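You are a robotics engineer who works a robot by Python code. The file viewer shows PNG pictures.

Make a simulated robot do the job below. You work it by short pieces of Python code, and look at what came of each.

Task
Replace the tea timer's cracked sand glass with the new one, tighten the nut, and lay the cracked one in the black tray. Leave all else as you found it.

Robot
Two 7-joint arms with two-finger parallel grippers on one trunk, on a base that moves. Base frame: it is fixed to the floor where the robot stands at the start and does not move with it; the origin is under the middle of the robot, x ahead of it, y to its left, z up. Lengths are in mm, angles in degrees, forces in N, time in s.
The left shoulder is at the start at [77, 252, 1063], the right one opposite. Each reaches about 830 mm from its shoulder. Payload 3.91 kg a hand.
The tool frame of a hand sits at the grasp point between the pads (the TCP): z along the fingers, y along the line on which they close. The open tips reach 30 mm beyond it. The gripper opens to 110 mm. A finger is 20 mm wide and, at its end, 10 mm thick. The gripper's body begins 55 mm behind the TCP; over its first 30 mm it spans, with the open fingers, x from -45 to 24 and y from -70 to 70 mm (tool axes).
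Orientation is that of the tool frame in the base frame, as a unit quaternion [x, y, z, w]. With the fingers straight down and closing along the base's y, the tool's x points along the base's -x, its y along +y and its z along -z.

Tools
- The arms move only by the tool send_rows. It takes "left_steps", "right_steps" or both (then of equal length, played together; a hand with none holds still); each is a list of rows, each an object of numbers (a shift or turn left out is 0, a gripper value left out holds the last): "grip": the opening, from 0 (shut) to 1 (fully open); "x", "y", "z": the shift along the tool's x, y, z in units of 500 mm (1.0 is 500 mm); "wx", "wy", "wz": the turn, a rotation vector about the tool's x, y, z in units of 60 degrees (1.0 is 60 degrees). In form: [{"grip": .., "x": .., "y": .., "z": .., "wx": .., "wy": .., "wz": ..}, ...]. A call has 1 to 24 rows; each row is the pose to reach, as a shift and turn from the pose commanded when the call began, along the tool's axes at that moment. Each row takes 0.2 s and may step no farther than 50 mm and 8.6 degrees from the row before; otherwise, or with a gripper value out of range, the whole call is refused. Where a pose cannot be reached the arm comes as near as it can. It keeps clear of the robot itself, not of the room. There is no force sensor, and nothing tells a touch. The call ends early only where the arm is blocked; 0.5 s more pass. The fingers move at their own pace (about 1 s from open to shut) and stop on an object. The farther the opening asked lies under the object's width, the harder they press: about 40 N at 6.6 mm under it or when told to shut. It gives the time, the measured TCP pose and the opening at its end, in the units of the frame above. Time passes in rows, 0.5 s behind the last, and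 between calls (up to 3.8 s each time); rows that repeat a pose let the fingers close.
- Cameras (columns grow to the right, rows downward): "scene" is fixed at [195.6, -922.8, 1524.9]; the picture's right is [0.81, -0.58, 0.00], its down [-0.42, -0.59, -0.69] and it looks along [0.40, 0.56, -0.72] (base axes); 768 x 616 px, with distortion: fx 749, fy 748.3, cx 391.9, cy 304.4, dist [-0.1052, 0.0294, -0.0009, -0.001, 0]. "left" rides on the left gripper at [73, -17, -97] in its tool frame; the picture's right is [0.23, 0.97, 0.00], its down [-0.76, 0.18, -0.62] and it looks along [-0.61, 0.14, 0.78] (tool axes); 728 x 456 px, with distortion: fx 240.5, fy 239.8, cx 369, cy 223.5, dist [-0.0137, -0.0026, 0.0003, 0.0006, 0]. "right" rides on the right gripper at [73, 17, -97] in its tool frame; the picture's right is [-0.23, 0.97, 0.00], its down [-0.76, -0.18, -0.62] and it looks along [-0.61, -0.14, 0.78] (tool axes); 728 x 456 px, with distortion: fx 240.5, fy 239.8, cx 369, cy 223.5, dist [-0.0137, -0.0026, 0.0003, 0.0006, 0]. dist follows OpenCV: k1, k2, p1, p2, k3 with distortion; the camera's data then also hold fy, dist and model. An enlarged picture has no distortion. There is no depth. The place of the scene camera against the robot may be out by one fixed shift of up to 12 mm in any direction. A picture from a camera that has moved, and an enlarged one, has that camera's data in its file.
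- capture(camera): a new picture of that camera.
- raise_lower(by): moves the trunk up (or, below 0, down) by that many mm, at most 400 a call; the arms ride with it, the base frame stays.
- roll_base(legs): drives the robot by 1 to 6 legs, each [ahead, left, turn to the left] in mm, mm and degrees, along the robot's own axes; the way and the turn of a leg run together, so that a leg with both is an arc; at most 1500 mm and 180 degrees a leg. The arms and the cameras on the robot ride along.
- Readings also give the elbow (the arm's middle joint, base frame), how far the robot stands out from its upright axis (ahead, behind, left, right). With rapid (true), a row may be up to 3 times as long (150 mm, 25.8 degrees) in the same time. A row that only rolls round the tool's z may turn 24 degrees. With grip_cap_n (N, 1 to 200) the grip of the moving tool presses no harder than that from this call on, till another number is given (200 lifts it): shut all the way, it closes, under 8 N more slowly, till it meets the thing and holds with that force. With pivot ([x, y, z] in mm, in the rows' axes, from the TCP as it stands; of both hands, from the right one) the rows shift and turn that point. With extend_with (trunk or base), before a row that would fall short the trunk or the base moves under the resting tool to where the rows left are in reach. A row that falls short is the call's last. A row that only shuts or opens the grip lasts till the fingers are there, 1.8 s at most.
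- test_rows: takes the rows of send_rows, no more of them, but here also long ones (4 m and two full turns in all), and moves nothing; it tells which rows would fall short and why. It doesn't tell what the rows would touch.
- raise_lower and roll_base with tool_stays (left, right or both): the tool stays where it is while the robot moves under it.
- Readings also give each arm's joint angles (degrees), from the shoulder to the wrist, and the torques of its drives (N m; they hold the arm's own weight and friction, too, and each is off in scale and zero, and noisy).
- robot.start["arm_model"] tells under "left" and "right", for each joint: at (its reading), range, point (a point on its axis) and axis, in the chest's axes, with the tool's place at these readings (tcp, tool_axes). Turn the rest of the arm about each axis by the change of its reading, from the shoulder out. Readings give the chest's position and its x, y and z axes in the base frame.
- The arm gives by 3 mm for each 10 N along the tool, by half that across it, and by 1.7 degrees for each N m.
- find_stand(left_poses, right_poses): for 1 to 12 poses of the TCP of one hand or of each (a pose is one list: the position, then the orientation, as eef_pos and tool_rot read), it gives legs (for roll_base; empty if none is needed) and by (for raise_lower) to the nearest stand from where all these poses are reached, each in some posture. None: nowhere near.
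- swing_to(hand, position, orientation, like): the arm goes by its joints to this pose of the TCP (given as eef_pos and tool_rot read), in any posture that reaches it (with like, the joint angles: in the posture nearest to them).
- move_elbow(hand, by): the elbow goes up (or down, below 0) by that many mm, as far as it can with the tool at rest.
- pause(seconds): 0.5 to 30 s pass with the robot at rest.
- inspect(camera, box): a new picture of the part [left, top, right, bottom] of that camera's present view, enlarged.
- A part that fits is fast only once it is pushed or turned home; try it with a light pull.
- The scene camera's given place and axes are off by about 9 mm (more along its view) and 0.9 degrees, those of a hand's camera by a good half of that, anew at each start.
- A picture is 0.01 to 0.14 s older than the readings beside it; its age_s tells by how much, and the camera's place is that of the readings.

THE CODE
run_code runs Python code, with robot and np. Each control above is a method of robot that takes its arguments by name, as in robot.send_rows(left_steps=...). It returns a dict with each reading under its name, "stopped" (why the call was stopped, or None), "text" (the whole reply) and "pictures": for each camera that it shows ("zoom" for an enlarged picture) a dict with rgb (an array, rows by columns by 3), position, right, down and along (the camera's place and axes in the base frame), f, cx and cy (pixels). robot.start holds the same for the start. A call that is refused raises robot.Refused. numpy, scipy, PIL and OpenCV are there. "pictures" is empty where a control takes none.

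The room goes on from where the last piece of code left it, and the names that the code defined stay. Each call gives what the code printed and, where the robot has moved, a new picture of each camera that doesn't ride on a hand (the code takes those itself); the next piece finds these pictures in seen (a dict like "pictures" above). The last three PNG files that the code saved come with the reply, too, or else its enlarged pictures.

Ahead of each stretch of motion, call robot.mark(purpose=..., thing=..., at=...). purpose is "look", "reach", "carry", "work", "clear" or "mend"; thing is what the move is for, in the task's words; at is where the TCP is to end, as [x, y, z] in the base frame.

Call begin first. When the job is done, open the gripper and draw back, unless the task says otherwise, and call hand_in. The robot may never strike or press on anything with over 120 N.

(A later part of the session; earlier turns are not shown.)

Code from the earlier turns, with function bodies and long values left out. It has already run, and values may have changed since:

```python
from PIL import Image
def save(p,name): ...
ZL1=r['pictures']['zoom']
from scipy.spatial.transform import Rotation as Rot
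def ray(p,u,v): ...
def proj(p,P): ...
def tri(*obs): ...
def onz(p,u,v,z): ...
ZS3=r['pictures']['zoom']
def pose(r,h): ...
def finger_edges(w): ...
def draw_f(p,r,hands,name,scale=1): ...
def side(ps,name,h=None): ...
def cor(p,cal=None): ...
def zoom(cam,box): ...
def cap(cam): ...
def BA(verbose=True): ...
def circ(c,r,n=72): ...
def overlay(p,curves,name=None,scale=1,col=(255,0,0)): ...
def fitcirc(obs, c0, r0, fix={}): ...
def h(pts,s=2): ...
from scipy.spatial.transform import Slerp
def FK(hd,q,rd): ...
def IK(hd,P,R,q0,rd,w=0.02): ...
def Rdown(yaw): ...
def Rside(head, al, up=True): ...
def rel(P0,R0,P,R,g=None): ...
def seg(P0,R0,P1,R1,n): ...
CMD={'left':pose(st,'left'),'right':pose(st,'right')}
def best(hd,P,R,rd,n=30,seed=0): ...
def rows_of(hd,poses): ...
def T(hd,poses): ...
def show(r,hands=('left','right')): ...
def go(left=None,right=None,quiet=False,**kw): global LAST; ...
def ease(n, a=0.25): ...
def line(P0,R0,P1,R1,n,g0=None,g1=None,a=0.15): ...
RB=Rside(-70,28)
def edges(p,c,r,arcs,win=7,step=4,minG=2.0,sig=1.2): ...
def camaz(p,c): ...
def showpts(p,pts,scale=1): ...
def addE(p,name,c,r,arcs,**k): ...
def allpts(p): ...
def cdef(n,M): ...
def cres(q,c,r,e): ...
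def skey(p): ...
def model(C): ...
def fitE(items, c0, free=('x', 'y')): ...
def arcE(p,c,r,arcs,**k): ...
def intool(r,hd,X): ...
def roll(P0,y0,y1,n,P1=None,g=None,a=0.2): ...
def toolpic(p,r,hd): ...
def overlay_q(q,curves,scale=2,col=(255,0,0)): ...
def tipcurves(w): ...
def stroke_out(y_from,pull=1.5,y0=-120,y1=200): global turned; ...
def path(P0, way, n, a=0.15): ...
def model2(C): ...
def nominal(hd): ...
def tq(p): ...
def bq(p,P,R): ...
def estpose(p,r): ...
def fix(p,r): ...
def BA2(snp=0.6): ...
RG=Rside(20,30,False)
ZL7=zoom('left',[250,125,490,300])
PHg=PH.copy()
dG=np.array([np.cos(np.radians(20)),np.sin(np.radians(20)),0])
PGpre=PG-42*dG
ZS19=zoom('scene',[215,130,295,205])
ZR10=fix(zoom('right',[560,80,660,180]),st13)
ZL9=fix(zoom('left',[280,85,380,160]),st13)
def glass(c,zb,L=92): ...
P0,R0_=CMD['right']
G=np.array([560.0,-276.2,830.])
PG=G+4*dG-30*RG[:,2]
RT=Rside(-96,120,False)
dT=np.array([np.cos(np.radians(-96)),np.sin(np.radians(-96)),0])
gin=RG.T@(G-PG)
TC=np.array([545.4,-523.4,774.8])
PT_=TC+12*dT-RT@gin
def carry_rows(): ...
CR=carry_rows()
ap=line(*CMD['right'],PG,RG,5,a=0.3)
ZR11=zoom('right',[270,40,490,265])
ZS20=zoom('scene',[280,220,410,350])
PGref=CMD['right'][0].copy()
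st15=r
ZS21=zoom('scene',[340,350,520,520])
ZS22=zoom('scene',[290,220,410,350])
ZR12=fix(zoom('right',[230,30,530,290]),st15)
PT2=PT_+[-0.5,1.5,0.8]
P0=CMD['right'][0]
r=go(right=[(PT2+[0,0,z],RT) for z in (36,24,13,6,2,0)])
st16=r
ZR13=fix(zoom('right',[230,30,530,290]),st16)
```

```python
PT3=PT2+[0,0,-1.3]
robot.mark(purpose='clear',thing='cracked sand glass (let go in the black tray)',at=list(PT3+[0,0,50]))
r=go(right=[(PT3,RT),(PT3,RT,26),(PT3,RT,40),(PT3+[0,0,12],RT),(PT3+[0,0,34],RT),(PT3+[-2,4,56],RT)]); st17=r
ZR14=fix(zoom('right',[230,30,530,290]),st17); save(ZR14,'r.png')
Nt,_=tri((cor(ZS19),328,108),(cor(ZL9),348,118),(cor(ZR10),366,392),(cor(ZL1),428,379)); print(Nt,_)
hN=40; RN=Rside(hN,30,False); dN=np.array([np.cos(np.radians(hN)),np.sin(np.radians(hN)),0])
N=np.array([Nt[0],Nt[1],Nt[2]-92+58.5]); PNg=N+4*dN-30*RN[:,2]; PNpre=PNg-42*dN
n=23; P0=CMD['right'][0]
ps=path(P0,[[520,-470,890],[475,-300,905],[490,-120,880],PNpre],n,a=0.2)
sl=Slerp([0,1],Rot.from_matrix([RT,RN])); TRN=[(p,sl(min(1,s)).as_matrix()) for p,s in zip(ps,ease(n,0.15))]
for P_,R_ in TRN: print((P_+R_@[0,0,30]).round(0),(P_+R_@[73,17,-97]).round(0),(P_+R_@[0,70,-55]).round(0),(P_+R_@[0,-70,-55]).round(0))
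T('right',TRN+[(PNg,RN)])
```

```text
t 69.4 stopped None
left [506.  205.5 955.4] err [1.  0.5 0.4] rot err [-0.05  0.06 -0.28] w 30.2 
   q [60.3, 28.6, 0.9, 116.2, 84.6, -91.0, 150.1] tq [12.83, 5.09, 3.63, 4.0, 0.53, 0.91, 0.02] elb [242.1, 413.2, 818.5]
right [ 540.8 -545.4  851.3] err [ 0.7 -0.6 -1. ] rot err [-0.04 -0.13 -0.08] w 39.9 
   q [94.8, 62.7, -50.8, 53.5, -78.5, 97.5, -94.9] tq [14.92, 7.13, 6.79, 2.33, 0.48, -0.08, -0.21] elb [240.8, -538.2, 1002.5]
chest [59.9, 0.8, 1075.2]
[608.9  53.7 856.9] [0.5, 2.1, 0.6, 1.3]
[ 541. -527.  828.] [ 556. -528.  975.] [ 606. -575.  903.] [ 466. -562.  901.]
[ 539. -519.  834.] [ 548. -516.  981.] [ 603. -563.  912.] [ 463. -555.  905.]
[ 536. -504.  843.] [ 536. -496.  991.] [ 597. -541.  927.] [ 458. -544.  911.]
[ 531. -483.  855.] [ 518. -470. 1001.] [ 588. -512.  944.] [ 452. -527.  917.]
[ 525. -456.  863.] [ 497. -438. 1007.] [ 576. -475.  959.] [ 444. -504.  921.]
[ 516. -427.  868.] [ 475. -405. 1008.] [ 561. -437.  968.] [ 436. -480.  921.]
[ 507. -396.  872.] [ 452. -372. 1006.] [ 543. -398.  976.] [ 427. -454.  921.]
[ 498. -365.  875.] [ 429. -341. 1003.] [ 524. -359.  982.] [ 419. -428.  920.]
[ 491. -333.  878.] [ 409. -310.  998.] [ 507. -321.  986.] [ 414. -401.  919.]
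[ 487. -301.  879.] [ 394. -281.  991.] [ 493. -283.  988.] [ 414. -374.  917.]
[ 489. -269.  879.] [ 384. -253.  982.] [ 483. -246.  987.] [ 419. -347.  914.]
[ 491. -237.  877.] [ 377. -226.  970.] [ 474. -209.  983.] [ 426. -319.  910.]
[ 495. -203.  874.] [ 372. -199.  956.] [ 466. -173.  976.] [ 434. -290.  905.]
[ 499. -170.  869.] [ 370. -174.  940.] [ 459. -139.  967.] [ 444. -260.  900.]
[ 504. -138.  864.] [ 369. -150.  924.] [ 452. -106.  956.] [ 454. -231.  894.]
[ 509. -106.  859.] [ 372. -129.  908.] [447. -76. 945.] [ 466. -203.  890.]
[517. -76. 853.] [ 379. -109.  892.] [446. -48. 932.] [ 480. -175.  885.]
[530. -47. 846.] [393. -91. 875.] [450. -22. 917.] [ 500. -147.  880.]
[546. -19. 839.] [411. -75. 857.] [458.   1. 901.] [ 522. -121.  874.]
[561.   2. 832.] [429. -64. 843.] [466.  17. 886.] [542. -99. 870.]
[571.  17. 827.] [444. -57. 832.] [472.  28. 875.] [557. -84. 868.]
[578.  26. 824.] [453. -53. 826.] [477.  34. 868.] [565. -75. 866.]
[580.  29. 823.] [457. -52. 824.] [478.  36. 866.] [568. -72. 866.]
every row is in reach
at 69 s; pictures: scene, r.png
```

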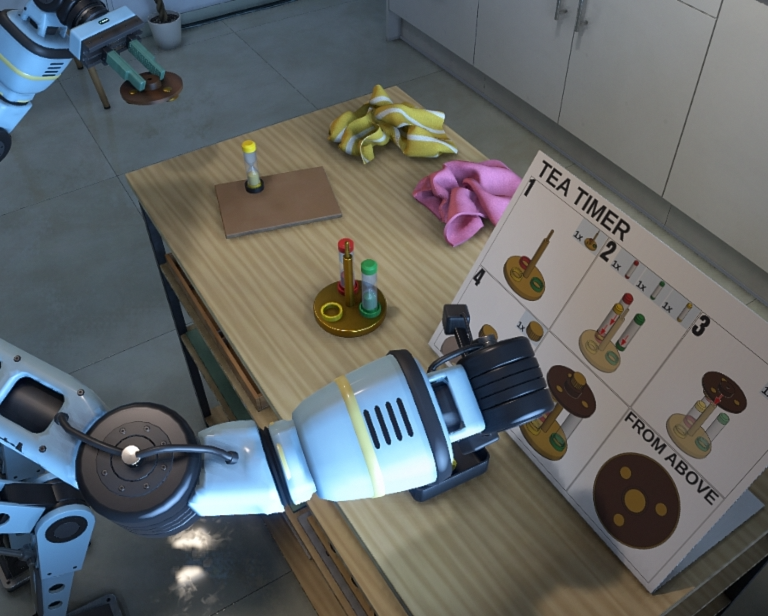

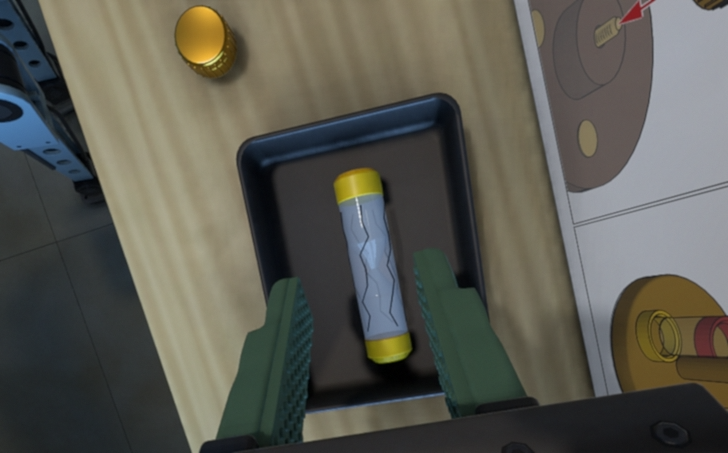

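```python
robot.mark(purpose='reach',thing='new sand glass',at=list(PNg))
r=go(right=TRN); st18=r
ZR15=fix(zoom('right',[270,80,490,265]),st18); ZS23=zoom('scene',[200,125,300,215]); ZL10=fix(zoom('left',[270,75,400,165]),st18)
Nc=Nt[:2]; zb=Nt[2]-92
overlay(ZR15,glass(Nc,zb),'z1.png',2); draw_f(cor(ZS23),st18,['right'],'z2.png'); overlay(ZL10,glass(Nc,zb),'z3.png');
```

```text
t 74.5 stopped None
left [506.2 205.4 955.9] err [1.2 0.4 0.9] rot err [-0.05  0.06 -0.28] w 30.2 
   q [60.7, 28.6, 0.8, 116.2, 84.7, -91.1, 150.4] tq [12.73, 4.77, 3.08, 4.22, 0.54, 0.93, 0.06] elb [240.9, 410.5, 823.9]
right [558.7  13.2 839.6] err [-1.2  0.6  1.2] rot err [ 0.36 -0.21  0.01] w 39.9 
   q [92.6, 29.2, -79.2, 111.3, -159.7, 50.5, -126.7] tq [15.57, 0.23, 8.8, 3.39, -0.52, -0.59, -0.1] elb [344.7, -388.9, 919.5]
chest [59.6, 0.2, 1074.3]
at 74 s; pictures: scene, z1.png, z2.png, z3.png
```

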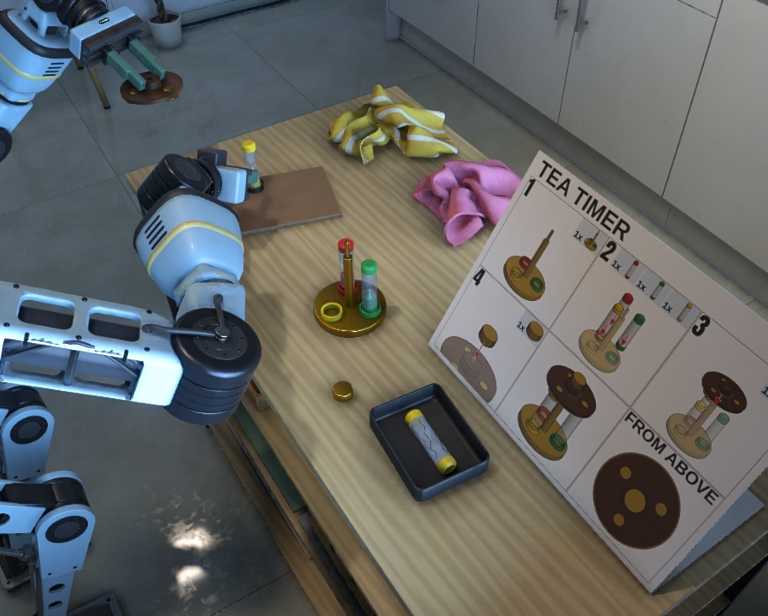

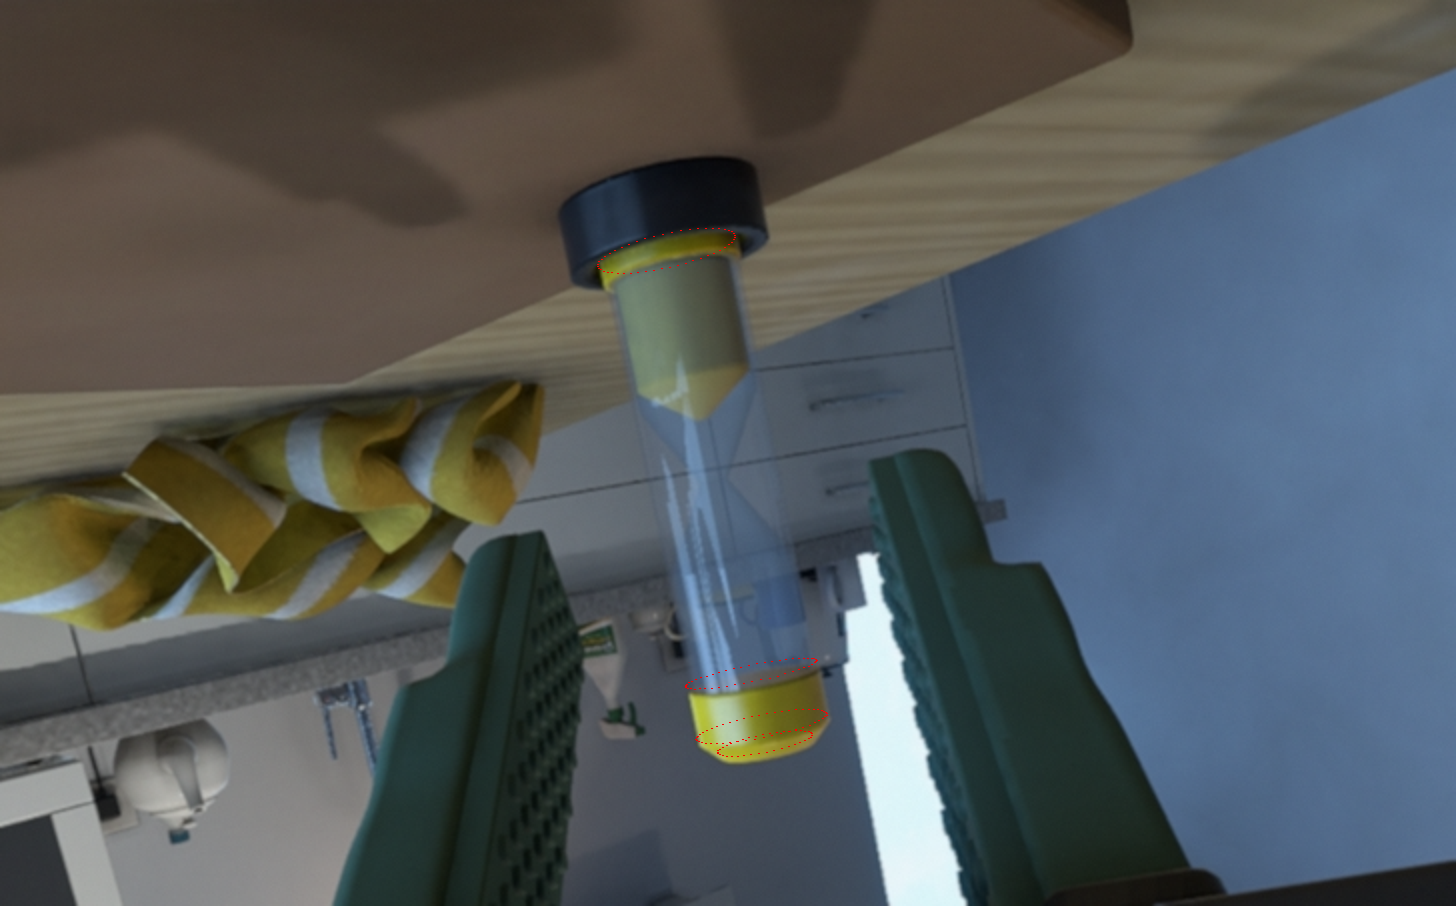

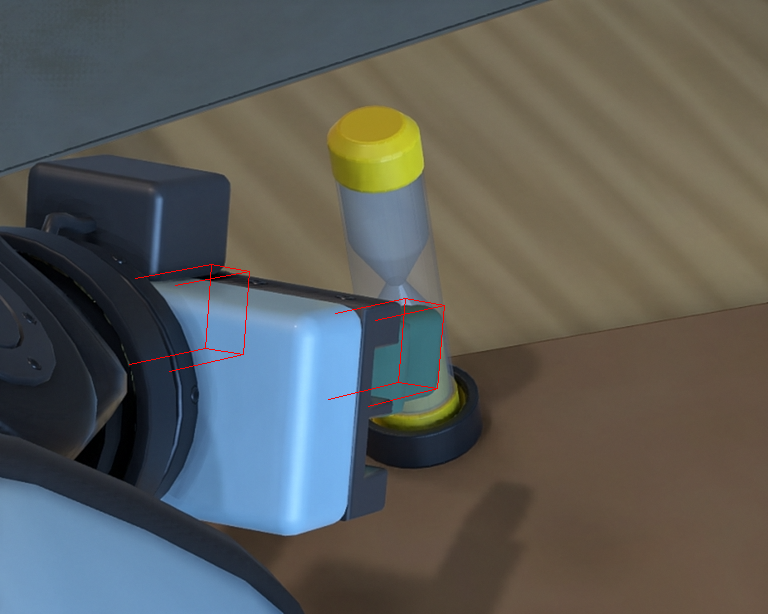

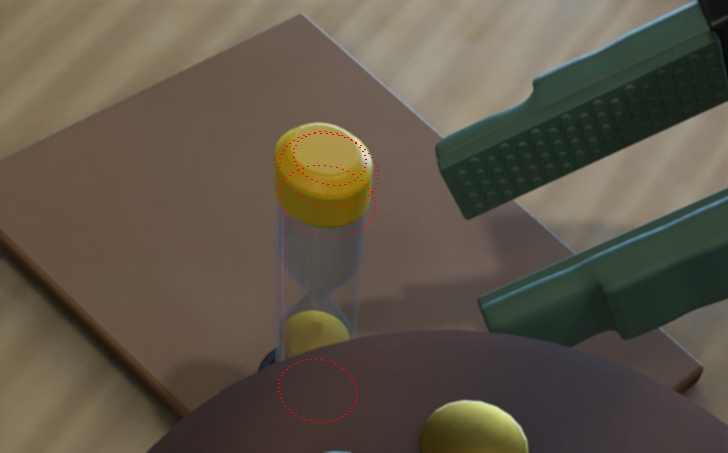

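```python
PNg2=PNg+0.8*dN-0.5*RN[:,1]+[0,0,-1.2]
r=go(right=line(*CMD['right'],PNg2,RN,5,a=0.3)+[(PNg2,RN,0)],grip_cap_n=10); st19=r
ZR16=zoom('right',[270,40,490,265]); ZS24=zoom('scene',[200,125,300,215])
Image.fromarray(np.concatenate([ZR16['rgb'],ZR11['rgb']],0)).save('z1.png'); save(ZS24,'z2.png')
```

```text
t 77.3 stopped None
left [506.2 205.4 955.9] err [1.2 0.4 0.9] rot err [-0.05  0.06 -0.28] w 30.2 
   q [60.7, 28.6, 0.8, 116.2, 84.7, -91.1, 150.4] tq [13.18, 5.45, 3.39, 4.1, 0.52, 0.94, -0.06] elb [240.9, 410.5, 823.9]
right [592.8  40.1 839. ] err [-0.2  0.4  1.8] rot err [ 0.3  -0.17 -0.17] w 21.1 
   q [94.9, 23.4, -79.5, 101.7, -157.1, 47.5, -128.8] tq [17.54, 0.02, 8.78, 3.63, -0.54, -0.69, -0.13] elb [360.6, -358.9, 925.7]
chest [59.6, 0.2, 1074.3]
at 77 s; pictures: scene, z1.png, z2.png
```

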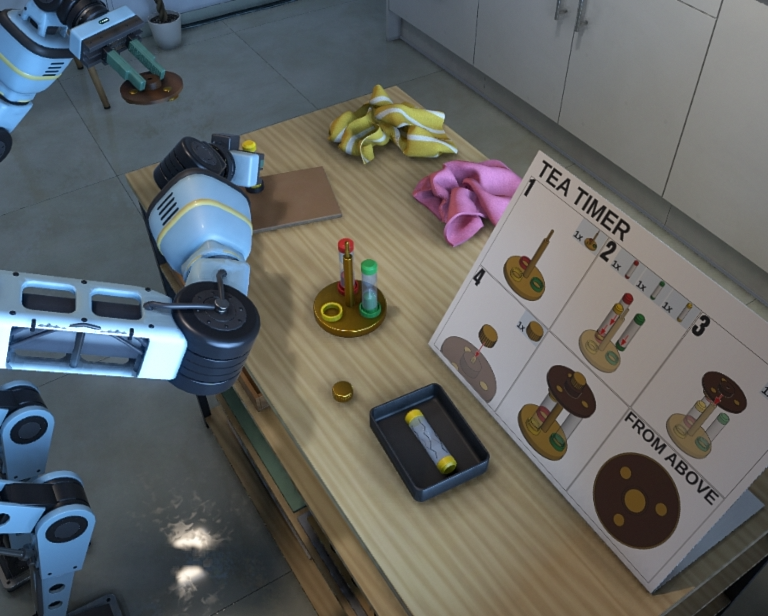

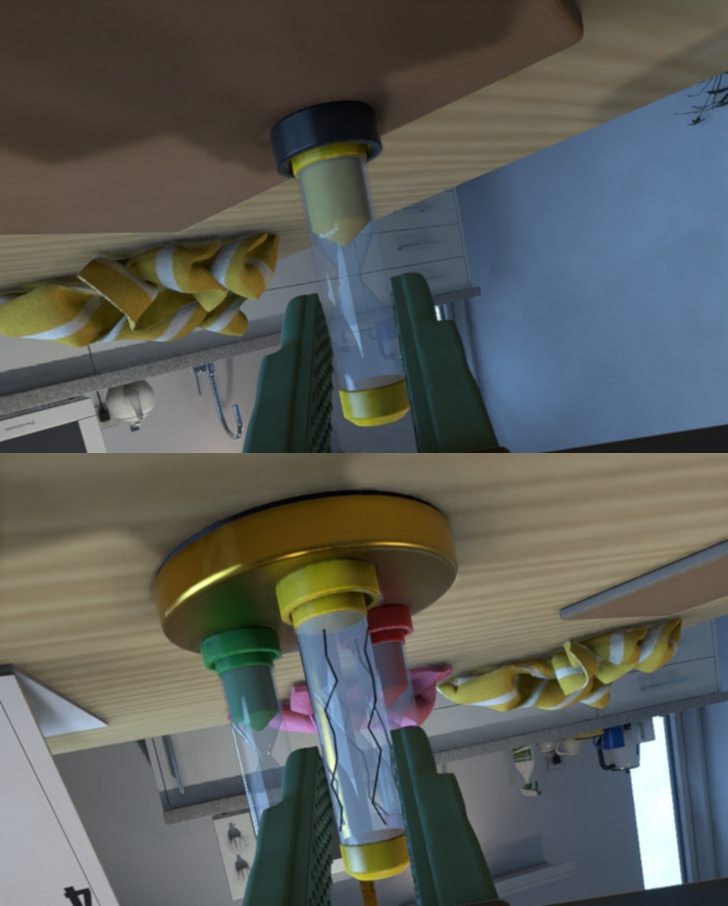

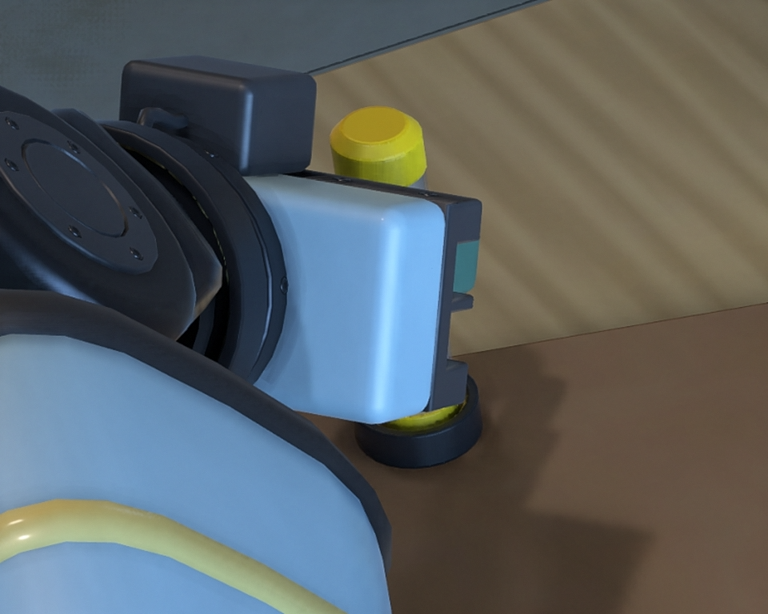

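```python
up=[(PNg2+[0,0,z],RN) for z in (2,7,15,26)]
n=13; ps=path(up[-1][0],[PNg2+[-15,-30,38],[520,-150,878],[508,-255,872],PGref+[-3,-1,19],PGref+[0,0,14]],n,a=0.3)
sl=Slerp([0,1],Rot.from_matrix([RN,RG])); CN=up+[(p,sl(min(1,s)).as_matrix()) for p,s in zip(ps,ease(n,0.25))]
for P_,R_ in CN: print((P_+R_@gin-[0,0,58.5]).round(0))
T('right',CN+[(PGref,RG)])
robot.mark(purpose='carry',thing='new sand glass (into the yellow ring)',at=list(PGref))
r=go(right=CN); st20=r
ZR17=zoom('right',[270,40,490,265]); ZS25=zoom('scene',[280,220,410,350]); ZS26=zoom('scene',[305,280,365,330])
save(ZR17,'r.png'); save(ZS25,'z1.png'); save(ZS26,'z2.png')
```

```text
[610.  54. 766.]
[610.  54. 771.]
[610.  54. 779.]
[610.  54. 790.]
[608.  50. 792.]
[601.  37. 798.]
[592.  14. 802.]
[578. -18. 803.]
[563. -56. 804.]
[550. -94. 804.]
[ 540. -133.  804.]
[ 534. -174.  804.]
[ 530. -216.  801.]
[ 528. -248.  798.]
[ 546. -271.  795.]
[ 557. -277.  790.]
[ 560. -276.  786.]
every row is in reach
t 81.1 stopped None
left [506.2 205.4 956. ] err [1.2 0.4 1. ] rot err [-0.05  0.06 -0.28] w 30.2 
   q [60.9, 28.6, 0.8, 116.3, 84.8, -91.1, 150.5] tq [13.02, 5.29, 3.13, 4.2, 0.61, 0.91, 0.01] elb [240.8, 413.5, 821.5]
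right [ 539.6 -284.7  858.6] err [ 0.3 -1.  -0.4] rot err [ 0.27 -0.16  0.08] w 21.1 
   q [85.6, 74.2, -71.0, 127.1, -156.8, 37.5, -119.9] tq [9.88, 6.19, 8.4, 2.58, -0.58, -0.54, -0.1] elb [179.1, -561.8, 998.4]
chest [60.4, -0.5, 1074.0]
at 81 s; pictures: scene, r.png, z1.png, z2.png
```

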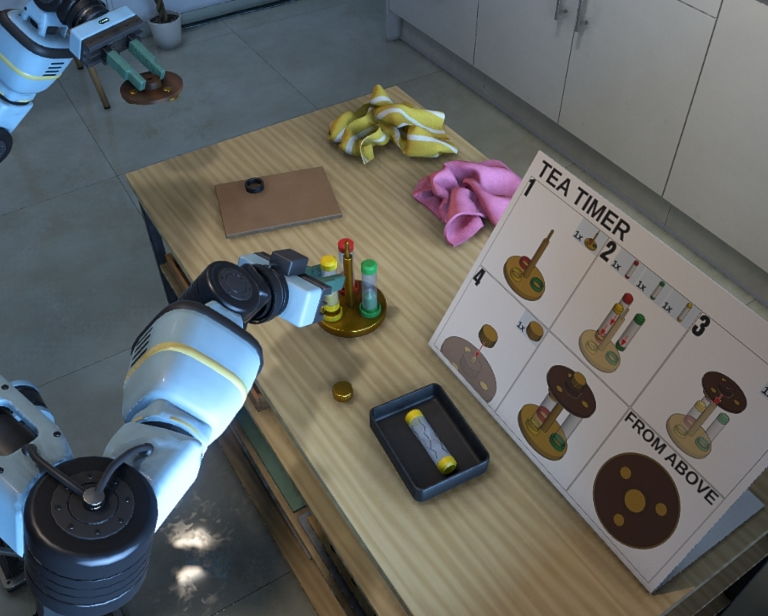

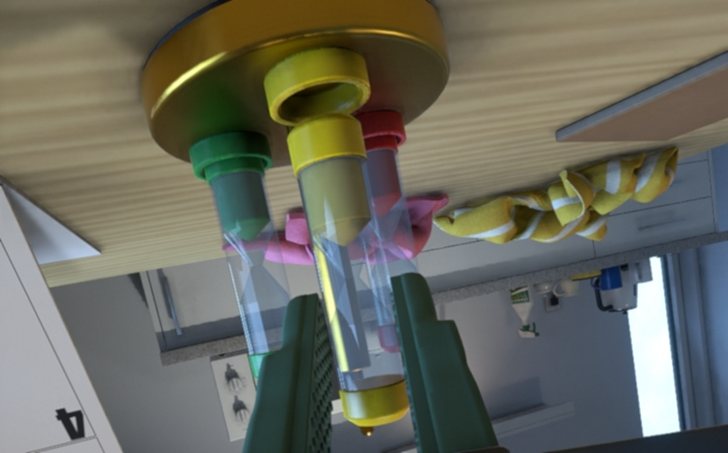

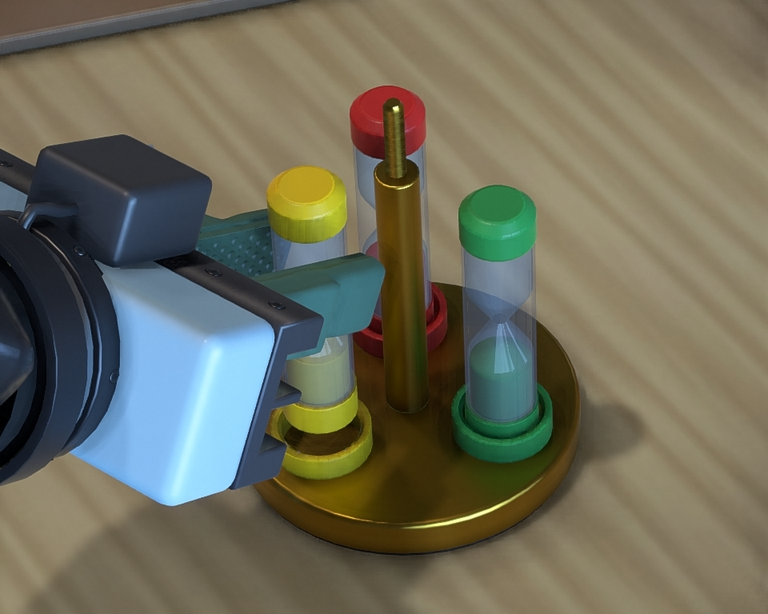

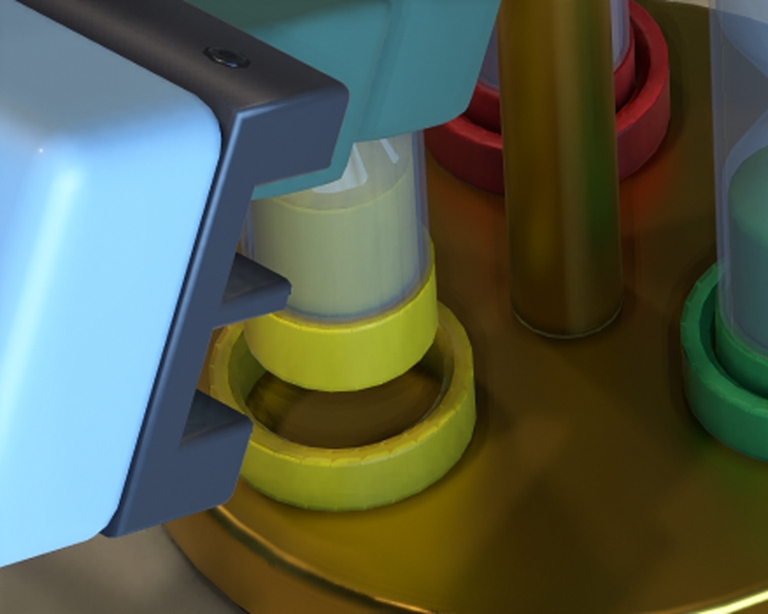

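```python
Pp=PGref+[-0.15,0.2,-0.8]
r=go(right=[(Pp+[0,0,z],RG) for z in (11,7,3.5,1,0)]); st21=r
ZR18=zoom('right',[270,40,490,265]); ZS27=zoom('scene',[280,220,410,350])
Image.fromarray(np.concatenate([ZR18['rgb'],ZR11['rgb']],0)).save('z1.png'); save(ZS27,'z2.png')
```

```text
t 82.4 stopped None
left [506.1 205.4 955.9] err [1.1 0.4 0.9] rot err [-0.05  0.06 -0.28] w 30.2 
   q [60.9, 28.6, 0.9, 116.3, 84.8, -91.1, 150.5] tq [12.98, 5.05, 3.19, 4.07, 0.59, 0.92, -0.04] elb [240.8, 413.5, 821.5]
right [ 538.8 -284.2  845. ] err [-0.4 -0.7  0.8] rot err [ 0.27 -0.16  0.08] w 21.1 
   q [83.4, 73.4, -71.0, 126.0, -160.0, 36.7, -118.3] tq [9.89, 6.19, 8.0, 2.94, -0.37, -0.42, -0.14] elb [180.2, -563.0, 995.1]
chest [60.4, -0.5, 1074.0]
at 82 s; pictures: scene, z1.png, z2.png
```

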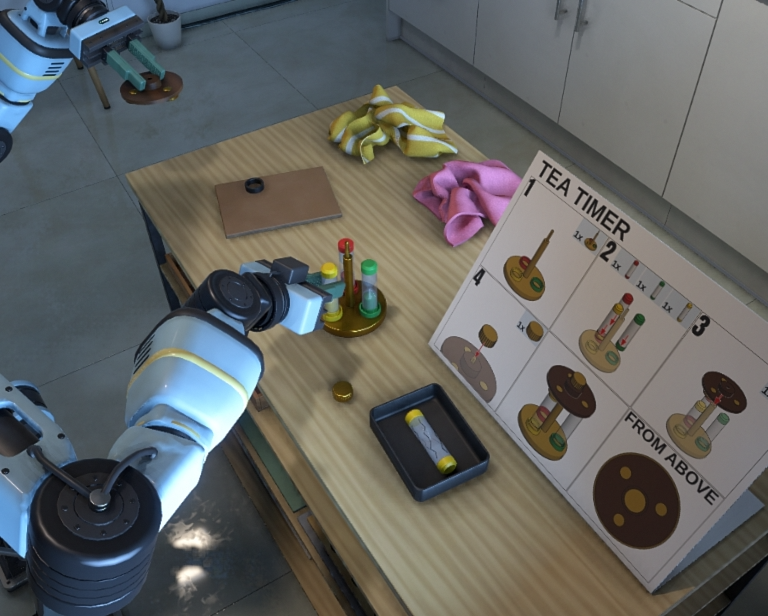

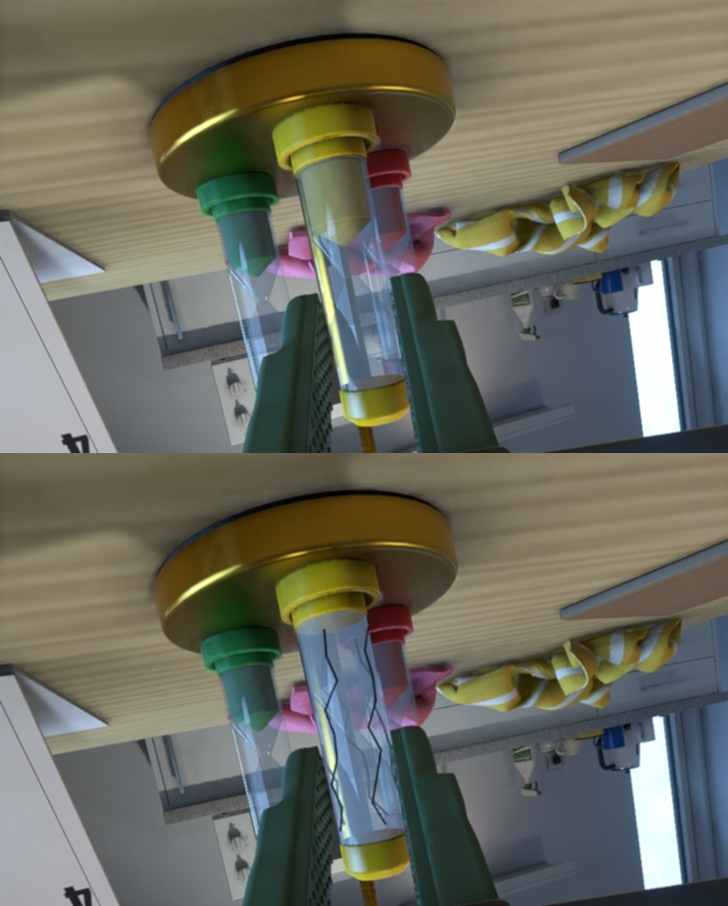

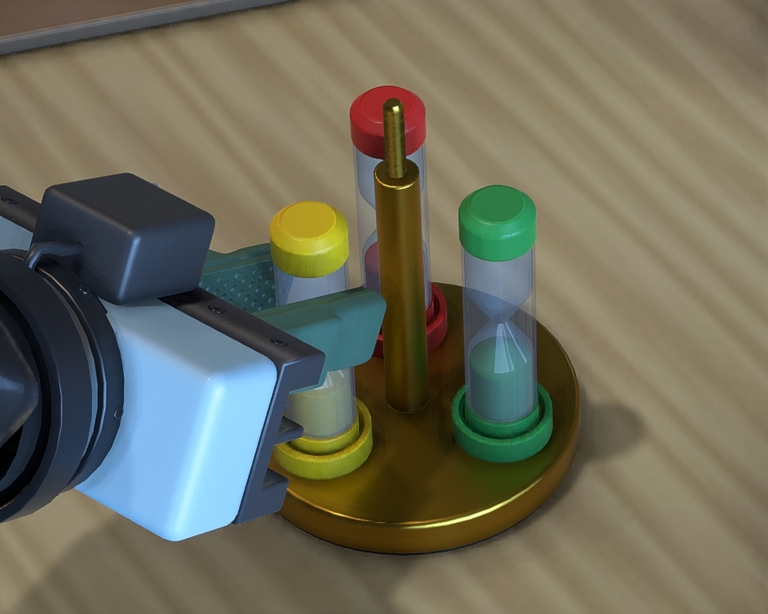

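```python
robot.mark(purpose='clear',thing='new sand glass (let go)',at=list(PGpre))
Pq=Pp+[0,0,-0.3]
r=go(right=[(Pq,RG,24),(Pq,RG,38),(Pq-5*dG,RG),(Pq-20*dG,RG),(Pq-38*dG,RG),(Pq-48*dG,RG)],quiet=True)
ZS28=zoom('scene',[280,220,410,350]); save(ZS28,'z1.png')
Yt=onz(cor(ZS28),308,221,863.5)
PHa=PHg+[0,0,40]
Lp=[(p,RB) for p in path(CMD['left'][0],[PHg+[-8,45,52],PHg+[-1,6,47],PHa],16,a=0.28)]
T('left',Lp+[(PHg,RB)])
print(np.array([p for p,_ in Lp]).round(0))
```

```text
every row is in reach
[[ 506.  200.  955.]
 [ 508.  187.  955.]
 [ 512.  164.  955.]
 [ 517.  132.  955.]
 [ 524.   93.  955.]
 [ 530.   53.  954.]
 [ 537.   12.  953.]
 [ 544.  -28.  953.]
 [ 551.  -68.  952.]
 [ 558. -109.  951.]
 [ 565. -149.  949.]
 [ 572. -188.  948.]
 [ 578. -220.  947.]
 [ 582. -243.  944.]
 [ 584. -254.  939.]
 [ 584. -256.  935.]]
at 84 s; pictures: scene, z1.png
```

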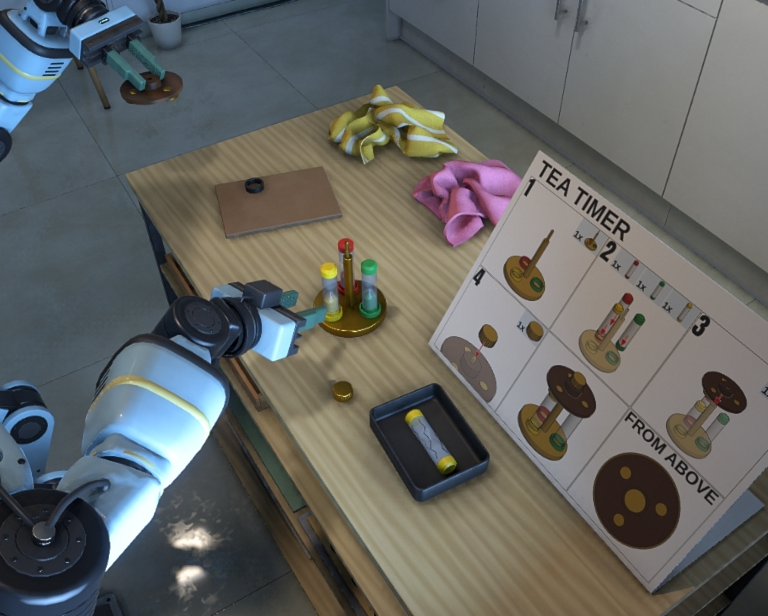

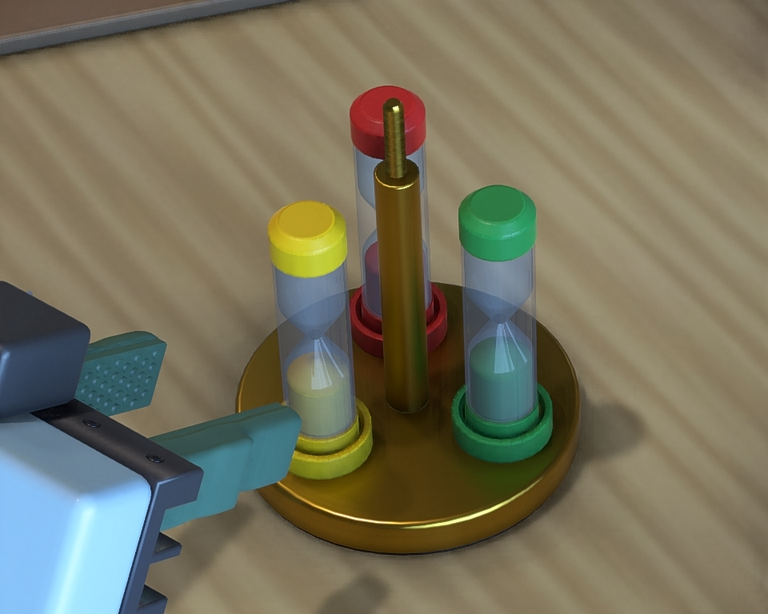

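```python
robot.mark(purpose='carry',thing='top plate (back onto the timer)',at=list(PHg))
r=go(left=Lp); st22=r
ZS29=zoom('scene',[290,160,410,352]); ZR19=fix(zoom('right',[300,170,490,290]),st22); ZL11=zoom('left',[250,125,490,300])
save(ZS29,'z1.png'); save(ZR19,'z2.png'); Image.fromarray(np.concatenate([ZL11['rgb'],ZL7['rgb']],0)).save('z3.png')
```

```text
t 88.3 stopped None
left [ 584.8 -255.8  935. ] err [ 0.5  0.5 -0.1] rot err [-0.05  0.06 -0.28] w 30.2 
   q [89.4, -18.5, -44.0, 64.9, 47.6, -56.1, 162.9] tq [16.46, -7.8, 3.64, 6.21, 0.21, 1.04, -0.02] elb [350.2, 127.6, 915.2]
right [ 495.2 -301.1  843.8] err [ 1.1 -1.2 -0.1] rot err [ 0.19 -0.28  0.02] w 37.7 
   q [66.4, 81.0, -57.6, 133.2, -164.7, 34.9, -115.1] tq [7.72, 8.78, 7.63, 2.58, -0.43, -0.55, -0.16] elb [133.3, -578.0, 1009.1]
chest [59.9, -0.3, 1074.1]
at 88 s; pictures: scene, z1.png, z2.png, z3.png
```

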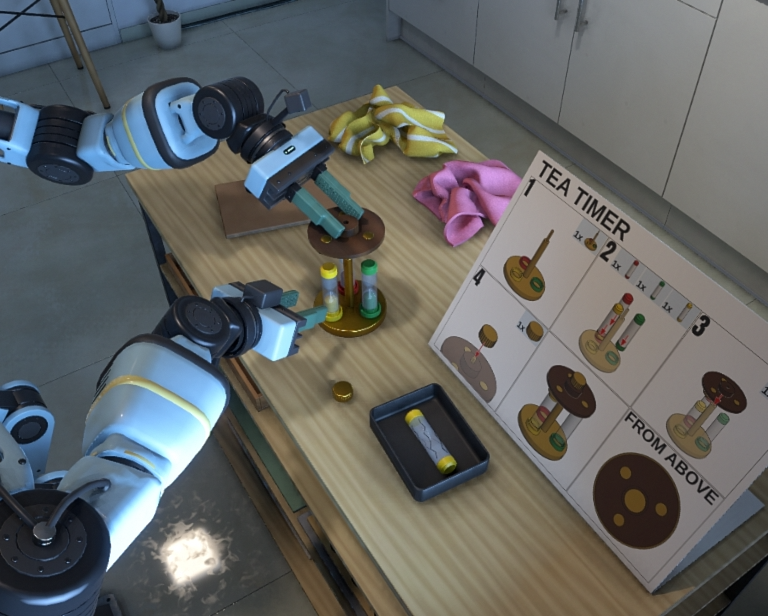

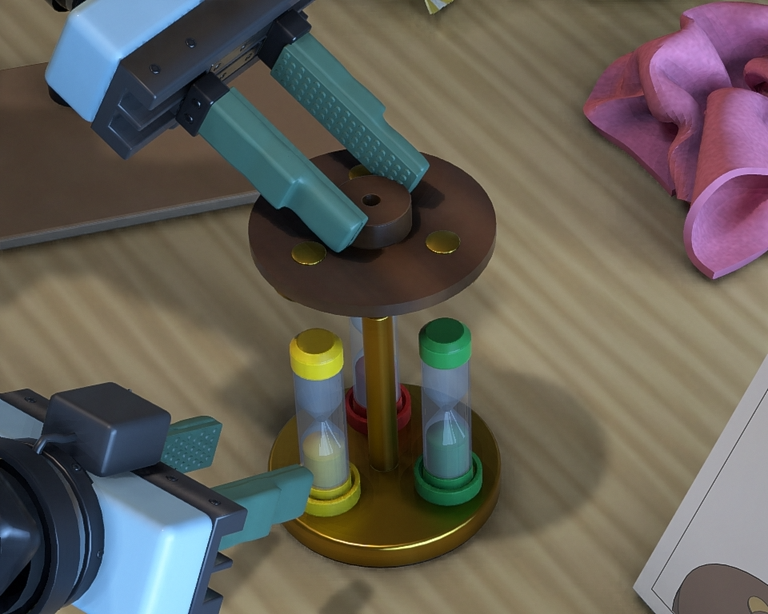

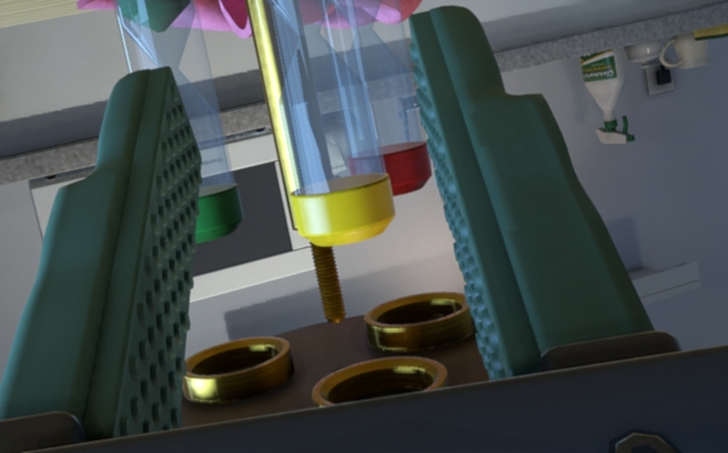

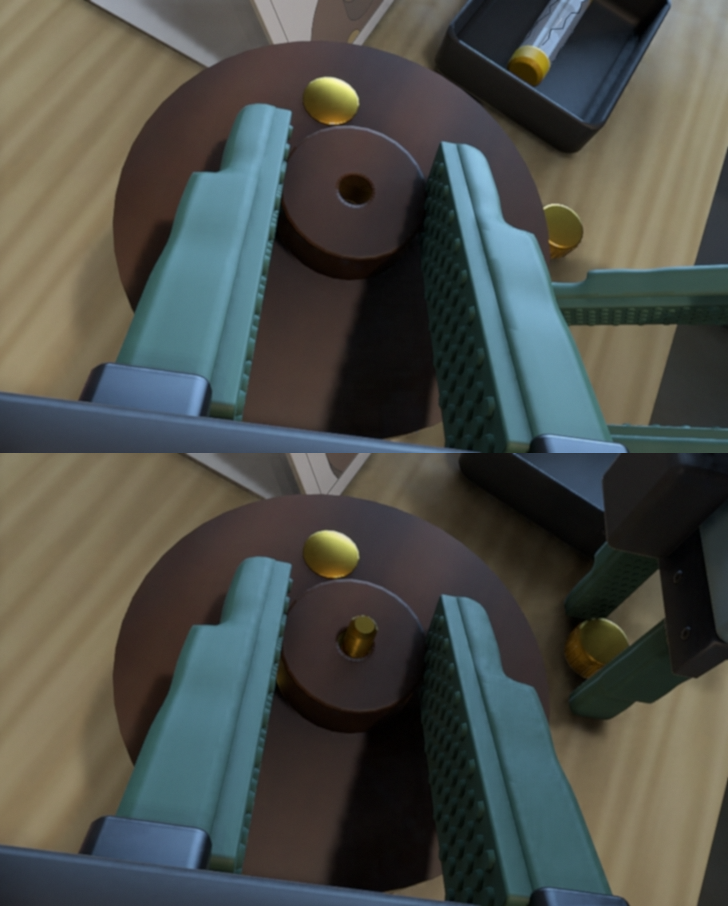

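```python
ZS30=zoom('scene',[300,195,395,290])
ax=np.array([591.1,-274.1])
zp=870.06+40
e1=arcE(ZS30,[*ax,zp],50,[(95,125),(235,265)],win=10); e2=arcE(ZS30,[*ax,zp-5.9],50,[(-75,75)],win=10)
print(fitE([(ZS30,e1,0,50),(ZS30,e2,-5.9,50)],[*ax,zp]),fitE([(ZS30,e1,0,50),(ZS30,e2,-5.9,50)],[*ax,zp],'xyz'))
q=cor(ZS22); print('stud top',onz(q,370,103,890),'shoulder',onz(q,373,173,864),'red',onz(q,364,104,863.5),'green',onz(q,474,204,863.5),'yel',onz(cor(ZS28),308,221,863.5))
q=cor(ZS29); print('studs',onz(q,308.5,253,zp+.3),onz(q,442.5,242,zp+.3),'hole',onz(q,371,200.5,zp+11.5))
tops=[(559.9,-276.2),(607.6,-301),(605.4,-246.6)]
cur=[circ([*t,863.5],8,30) for t in tops]+[circ([*t,864.2+40-6],13.5,50) for t in tops]+[circ([*ax,890],2,10),circ([*ax,904.2],4,20)]
overlay(ZR19,cur,'z1.png',2); overlay(ZS30,[circ([*ax,zp],50,150),circ([*ax,zp-5.9],50,150),circ([*ax,zp+11.5],4,20)],'z2.png');
```

```text
(array([ 591.62, -273.75,  910.06]), np.float64(0.62)) (array([ 590.51, -275.58,  912.  ]), np.float64(0.43))
stud top [ 591.3 -274.6  890. ] shoulder [ 591.  -274.7  864. ] red [ 605.  -247.7  863.5] green [ 607.8 -301.3  863.5] yel [ 560.3 -277.1  863.5]
studs [ 560.7 -275.1  910.4] [ 608.6 -299.7  910.4] hole [ 591.9 -273.2  921.6]
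at 88 s; pictures: z1.png, z2.png
```

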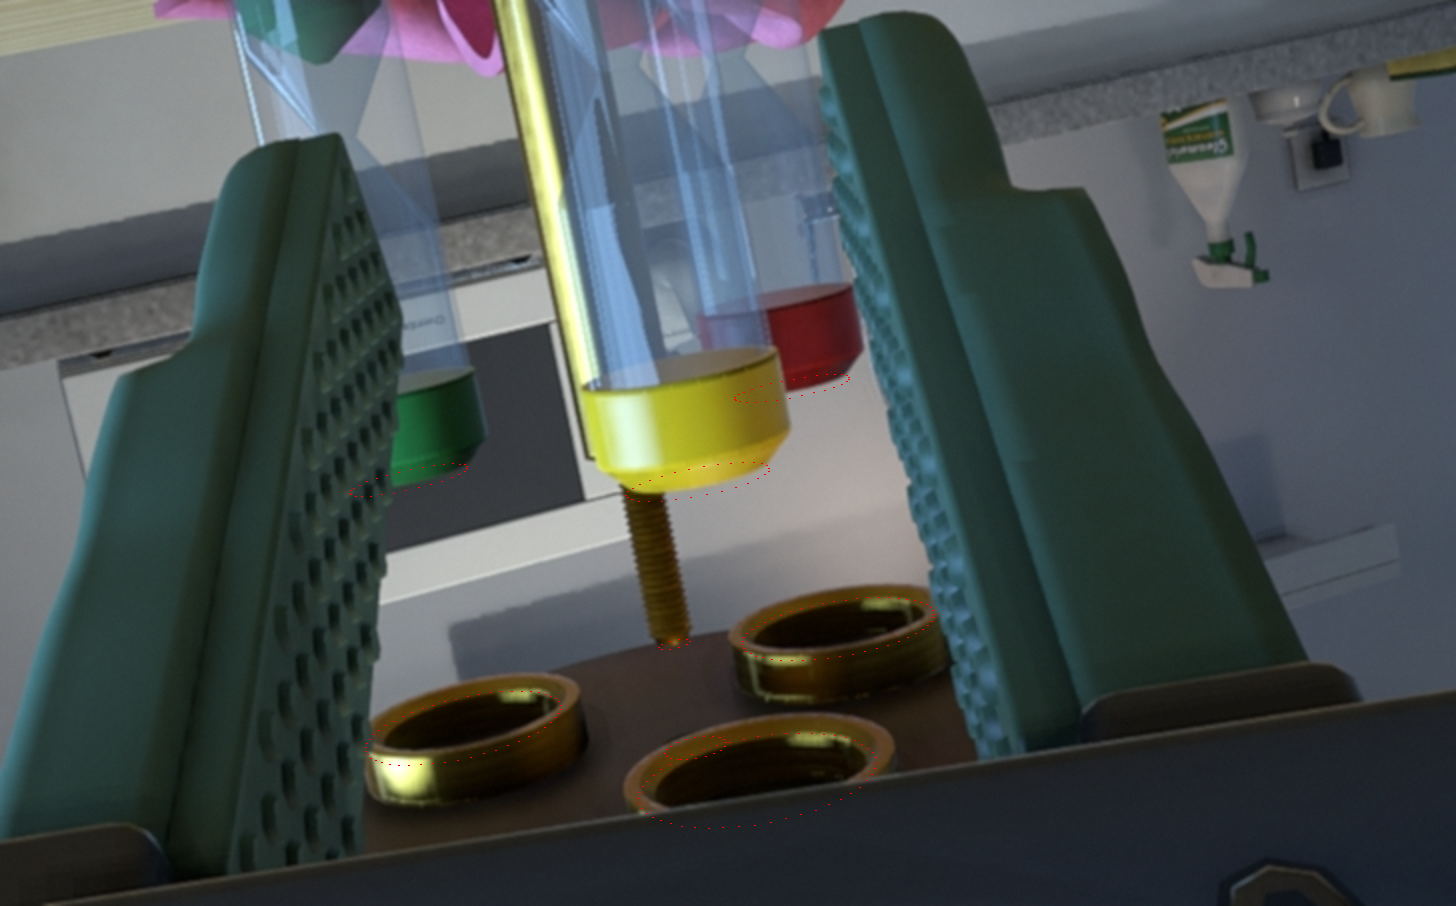

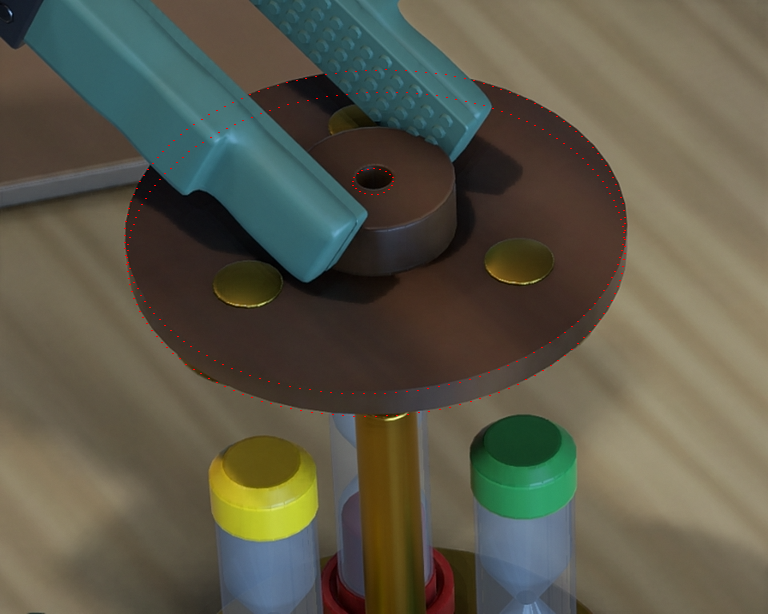

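```python
PHs=PHg+[-0.3,-0.6,0]
r=go(left=[(PHs+[0,0,z],RB) for z in (35,30,26,22,17,12)]); st23=r
ZR20=fix(zoom('right',[300,170,490,290]),st23); ZL12=zoom('left',[250,125,490,300]); ZS31=zoom('scene',[290,190,410,352])
Image.fromarray(ZR20['rgb']).resize((1456,906),Image.BICUBIC).save('z1.png'); save(ZL12,'z2.png'); save(ZS31,'z3.png')
```

```text
t 89.8 stopped None
left [ 584.9 -256.8  907.1] err [0.9 0.1 0. ] rot err [-0.07  0.14 -0.14] w 30.2 
   q [87.1, -17.9, -45.6, 63.4, 48.1, -52.8, 161.0] tq [17.45, -8.07, 3.53, 6.7, 0.42, 0.98, -0.08] elb [340.7, 129.9, 903.7]
right [ 495.2 -301.   843.7] err [ 1.1 -1.1 -0.2] rot err [ 0.31 -0.16  0.24] w 37.7 
   q [66.3, 80.9, -57.6, 133.1, -164.9, 34.8, -115.1] tq [8.25, 9.07, 7.59, 2.87, -0.43, -0.51, -0.13] elb [135.7, -575.7, 1007.0]
chest [59.1, 0.2, 1073.3]
at 90 s; pictures: scene, z1.png, z2.png, z3.png
```

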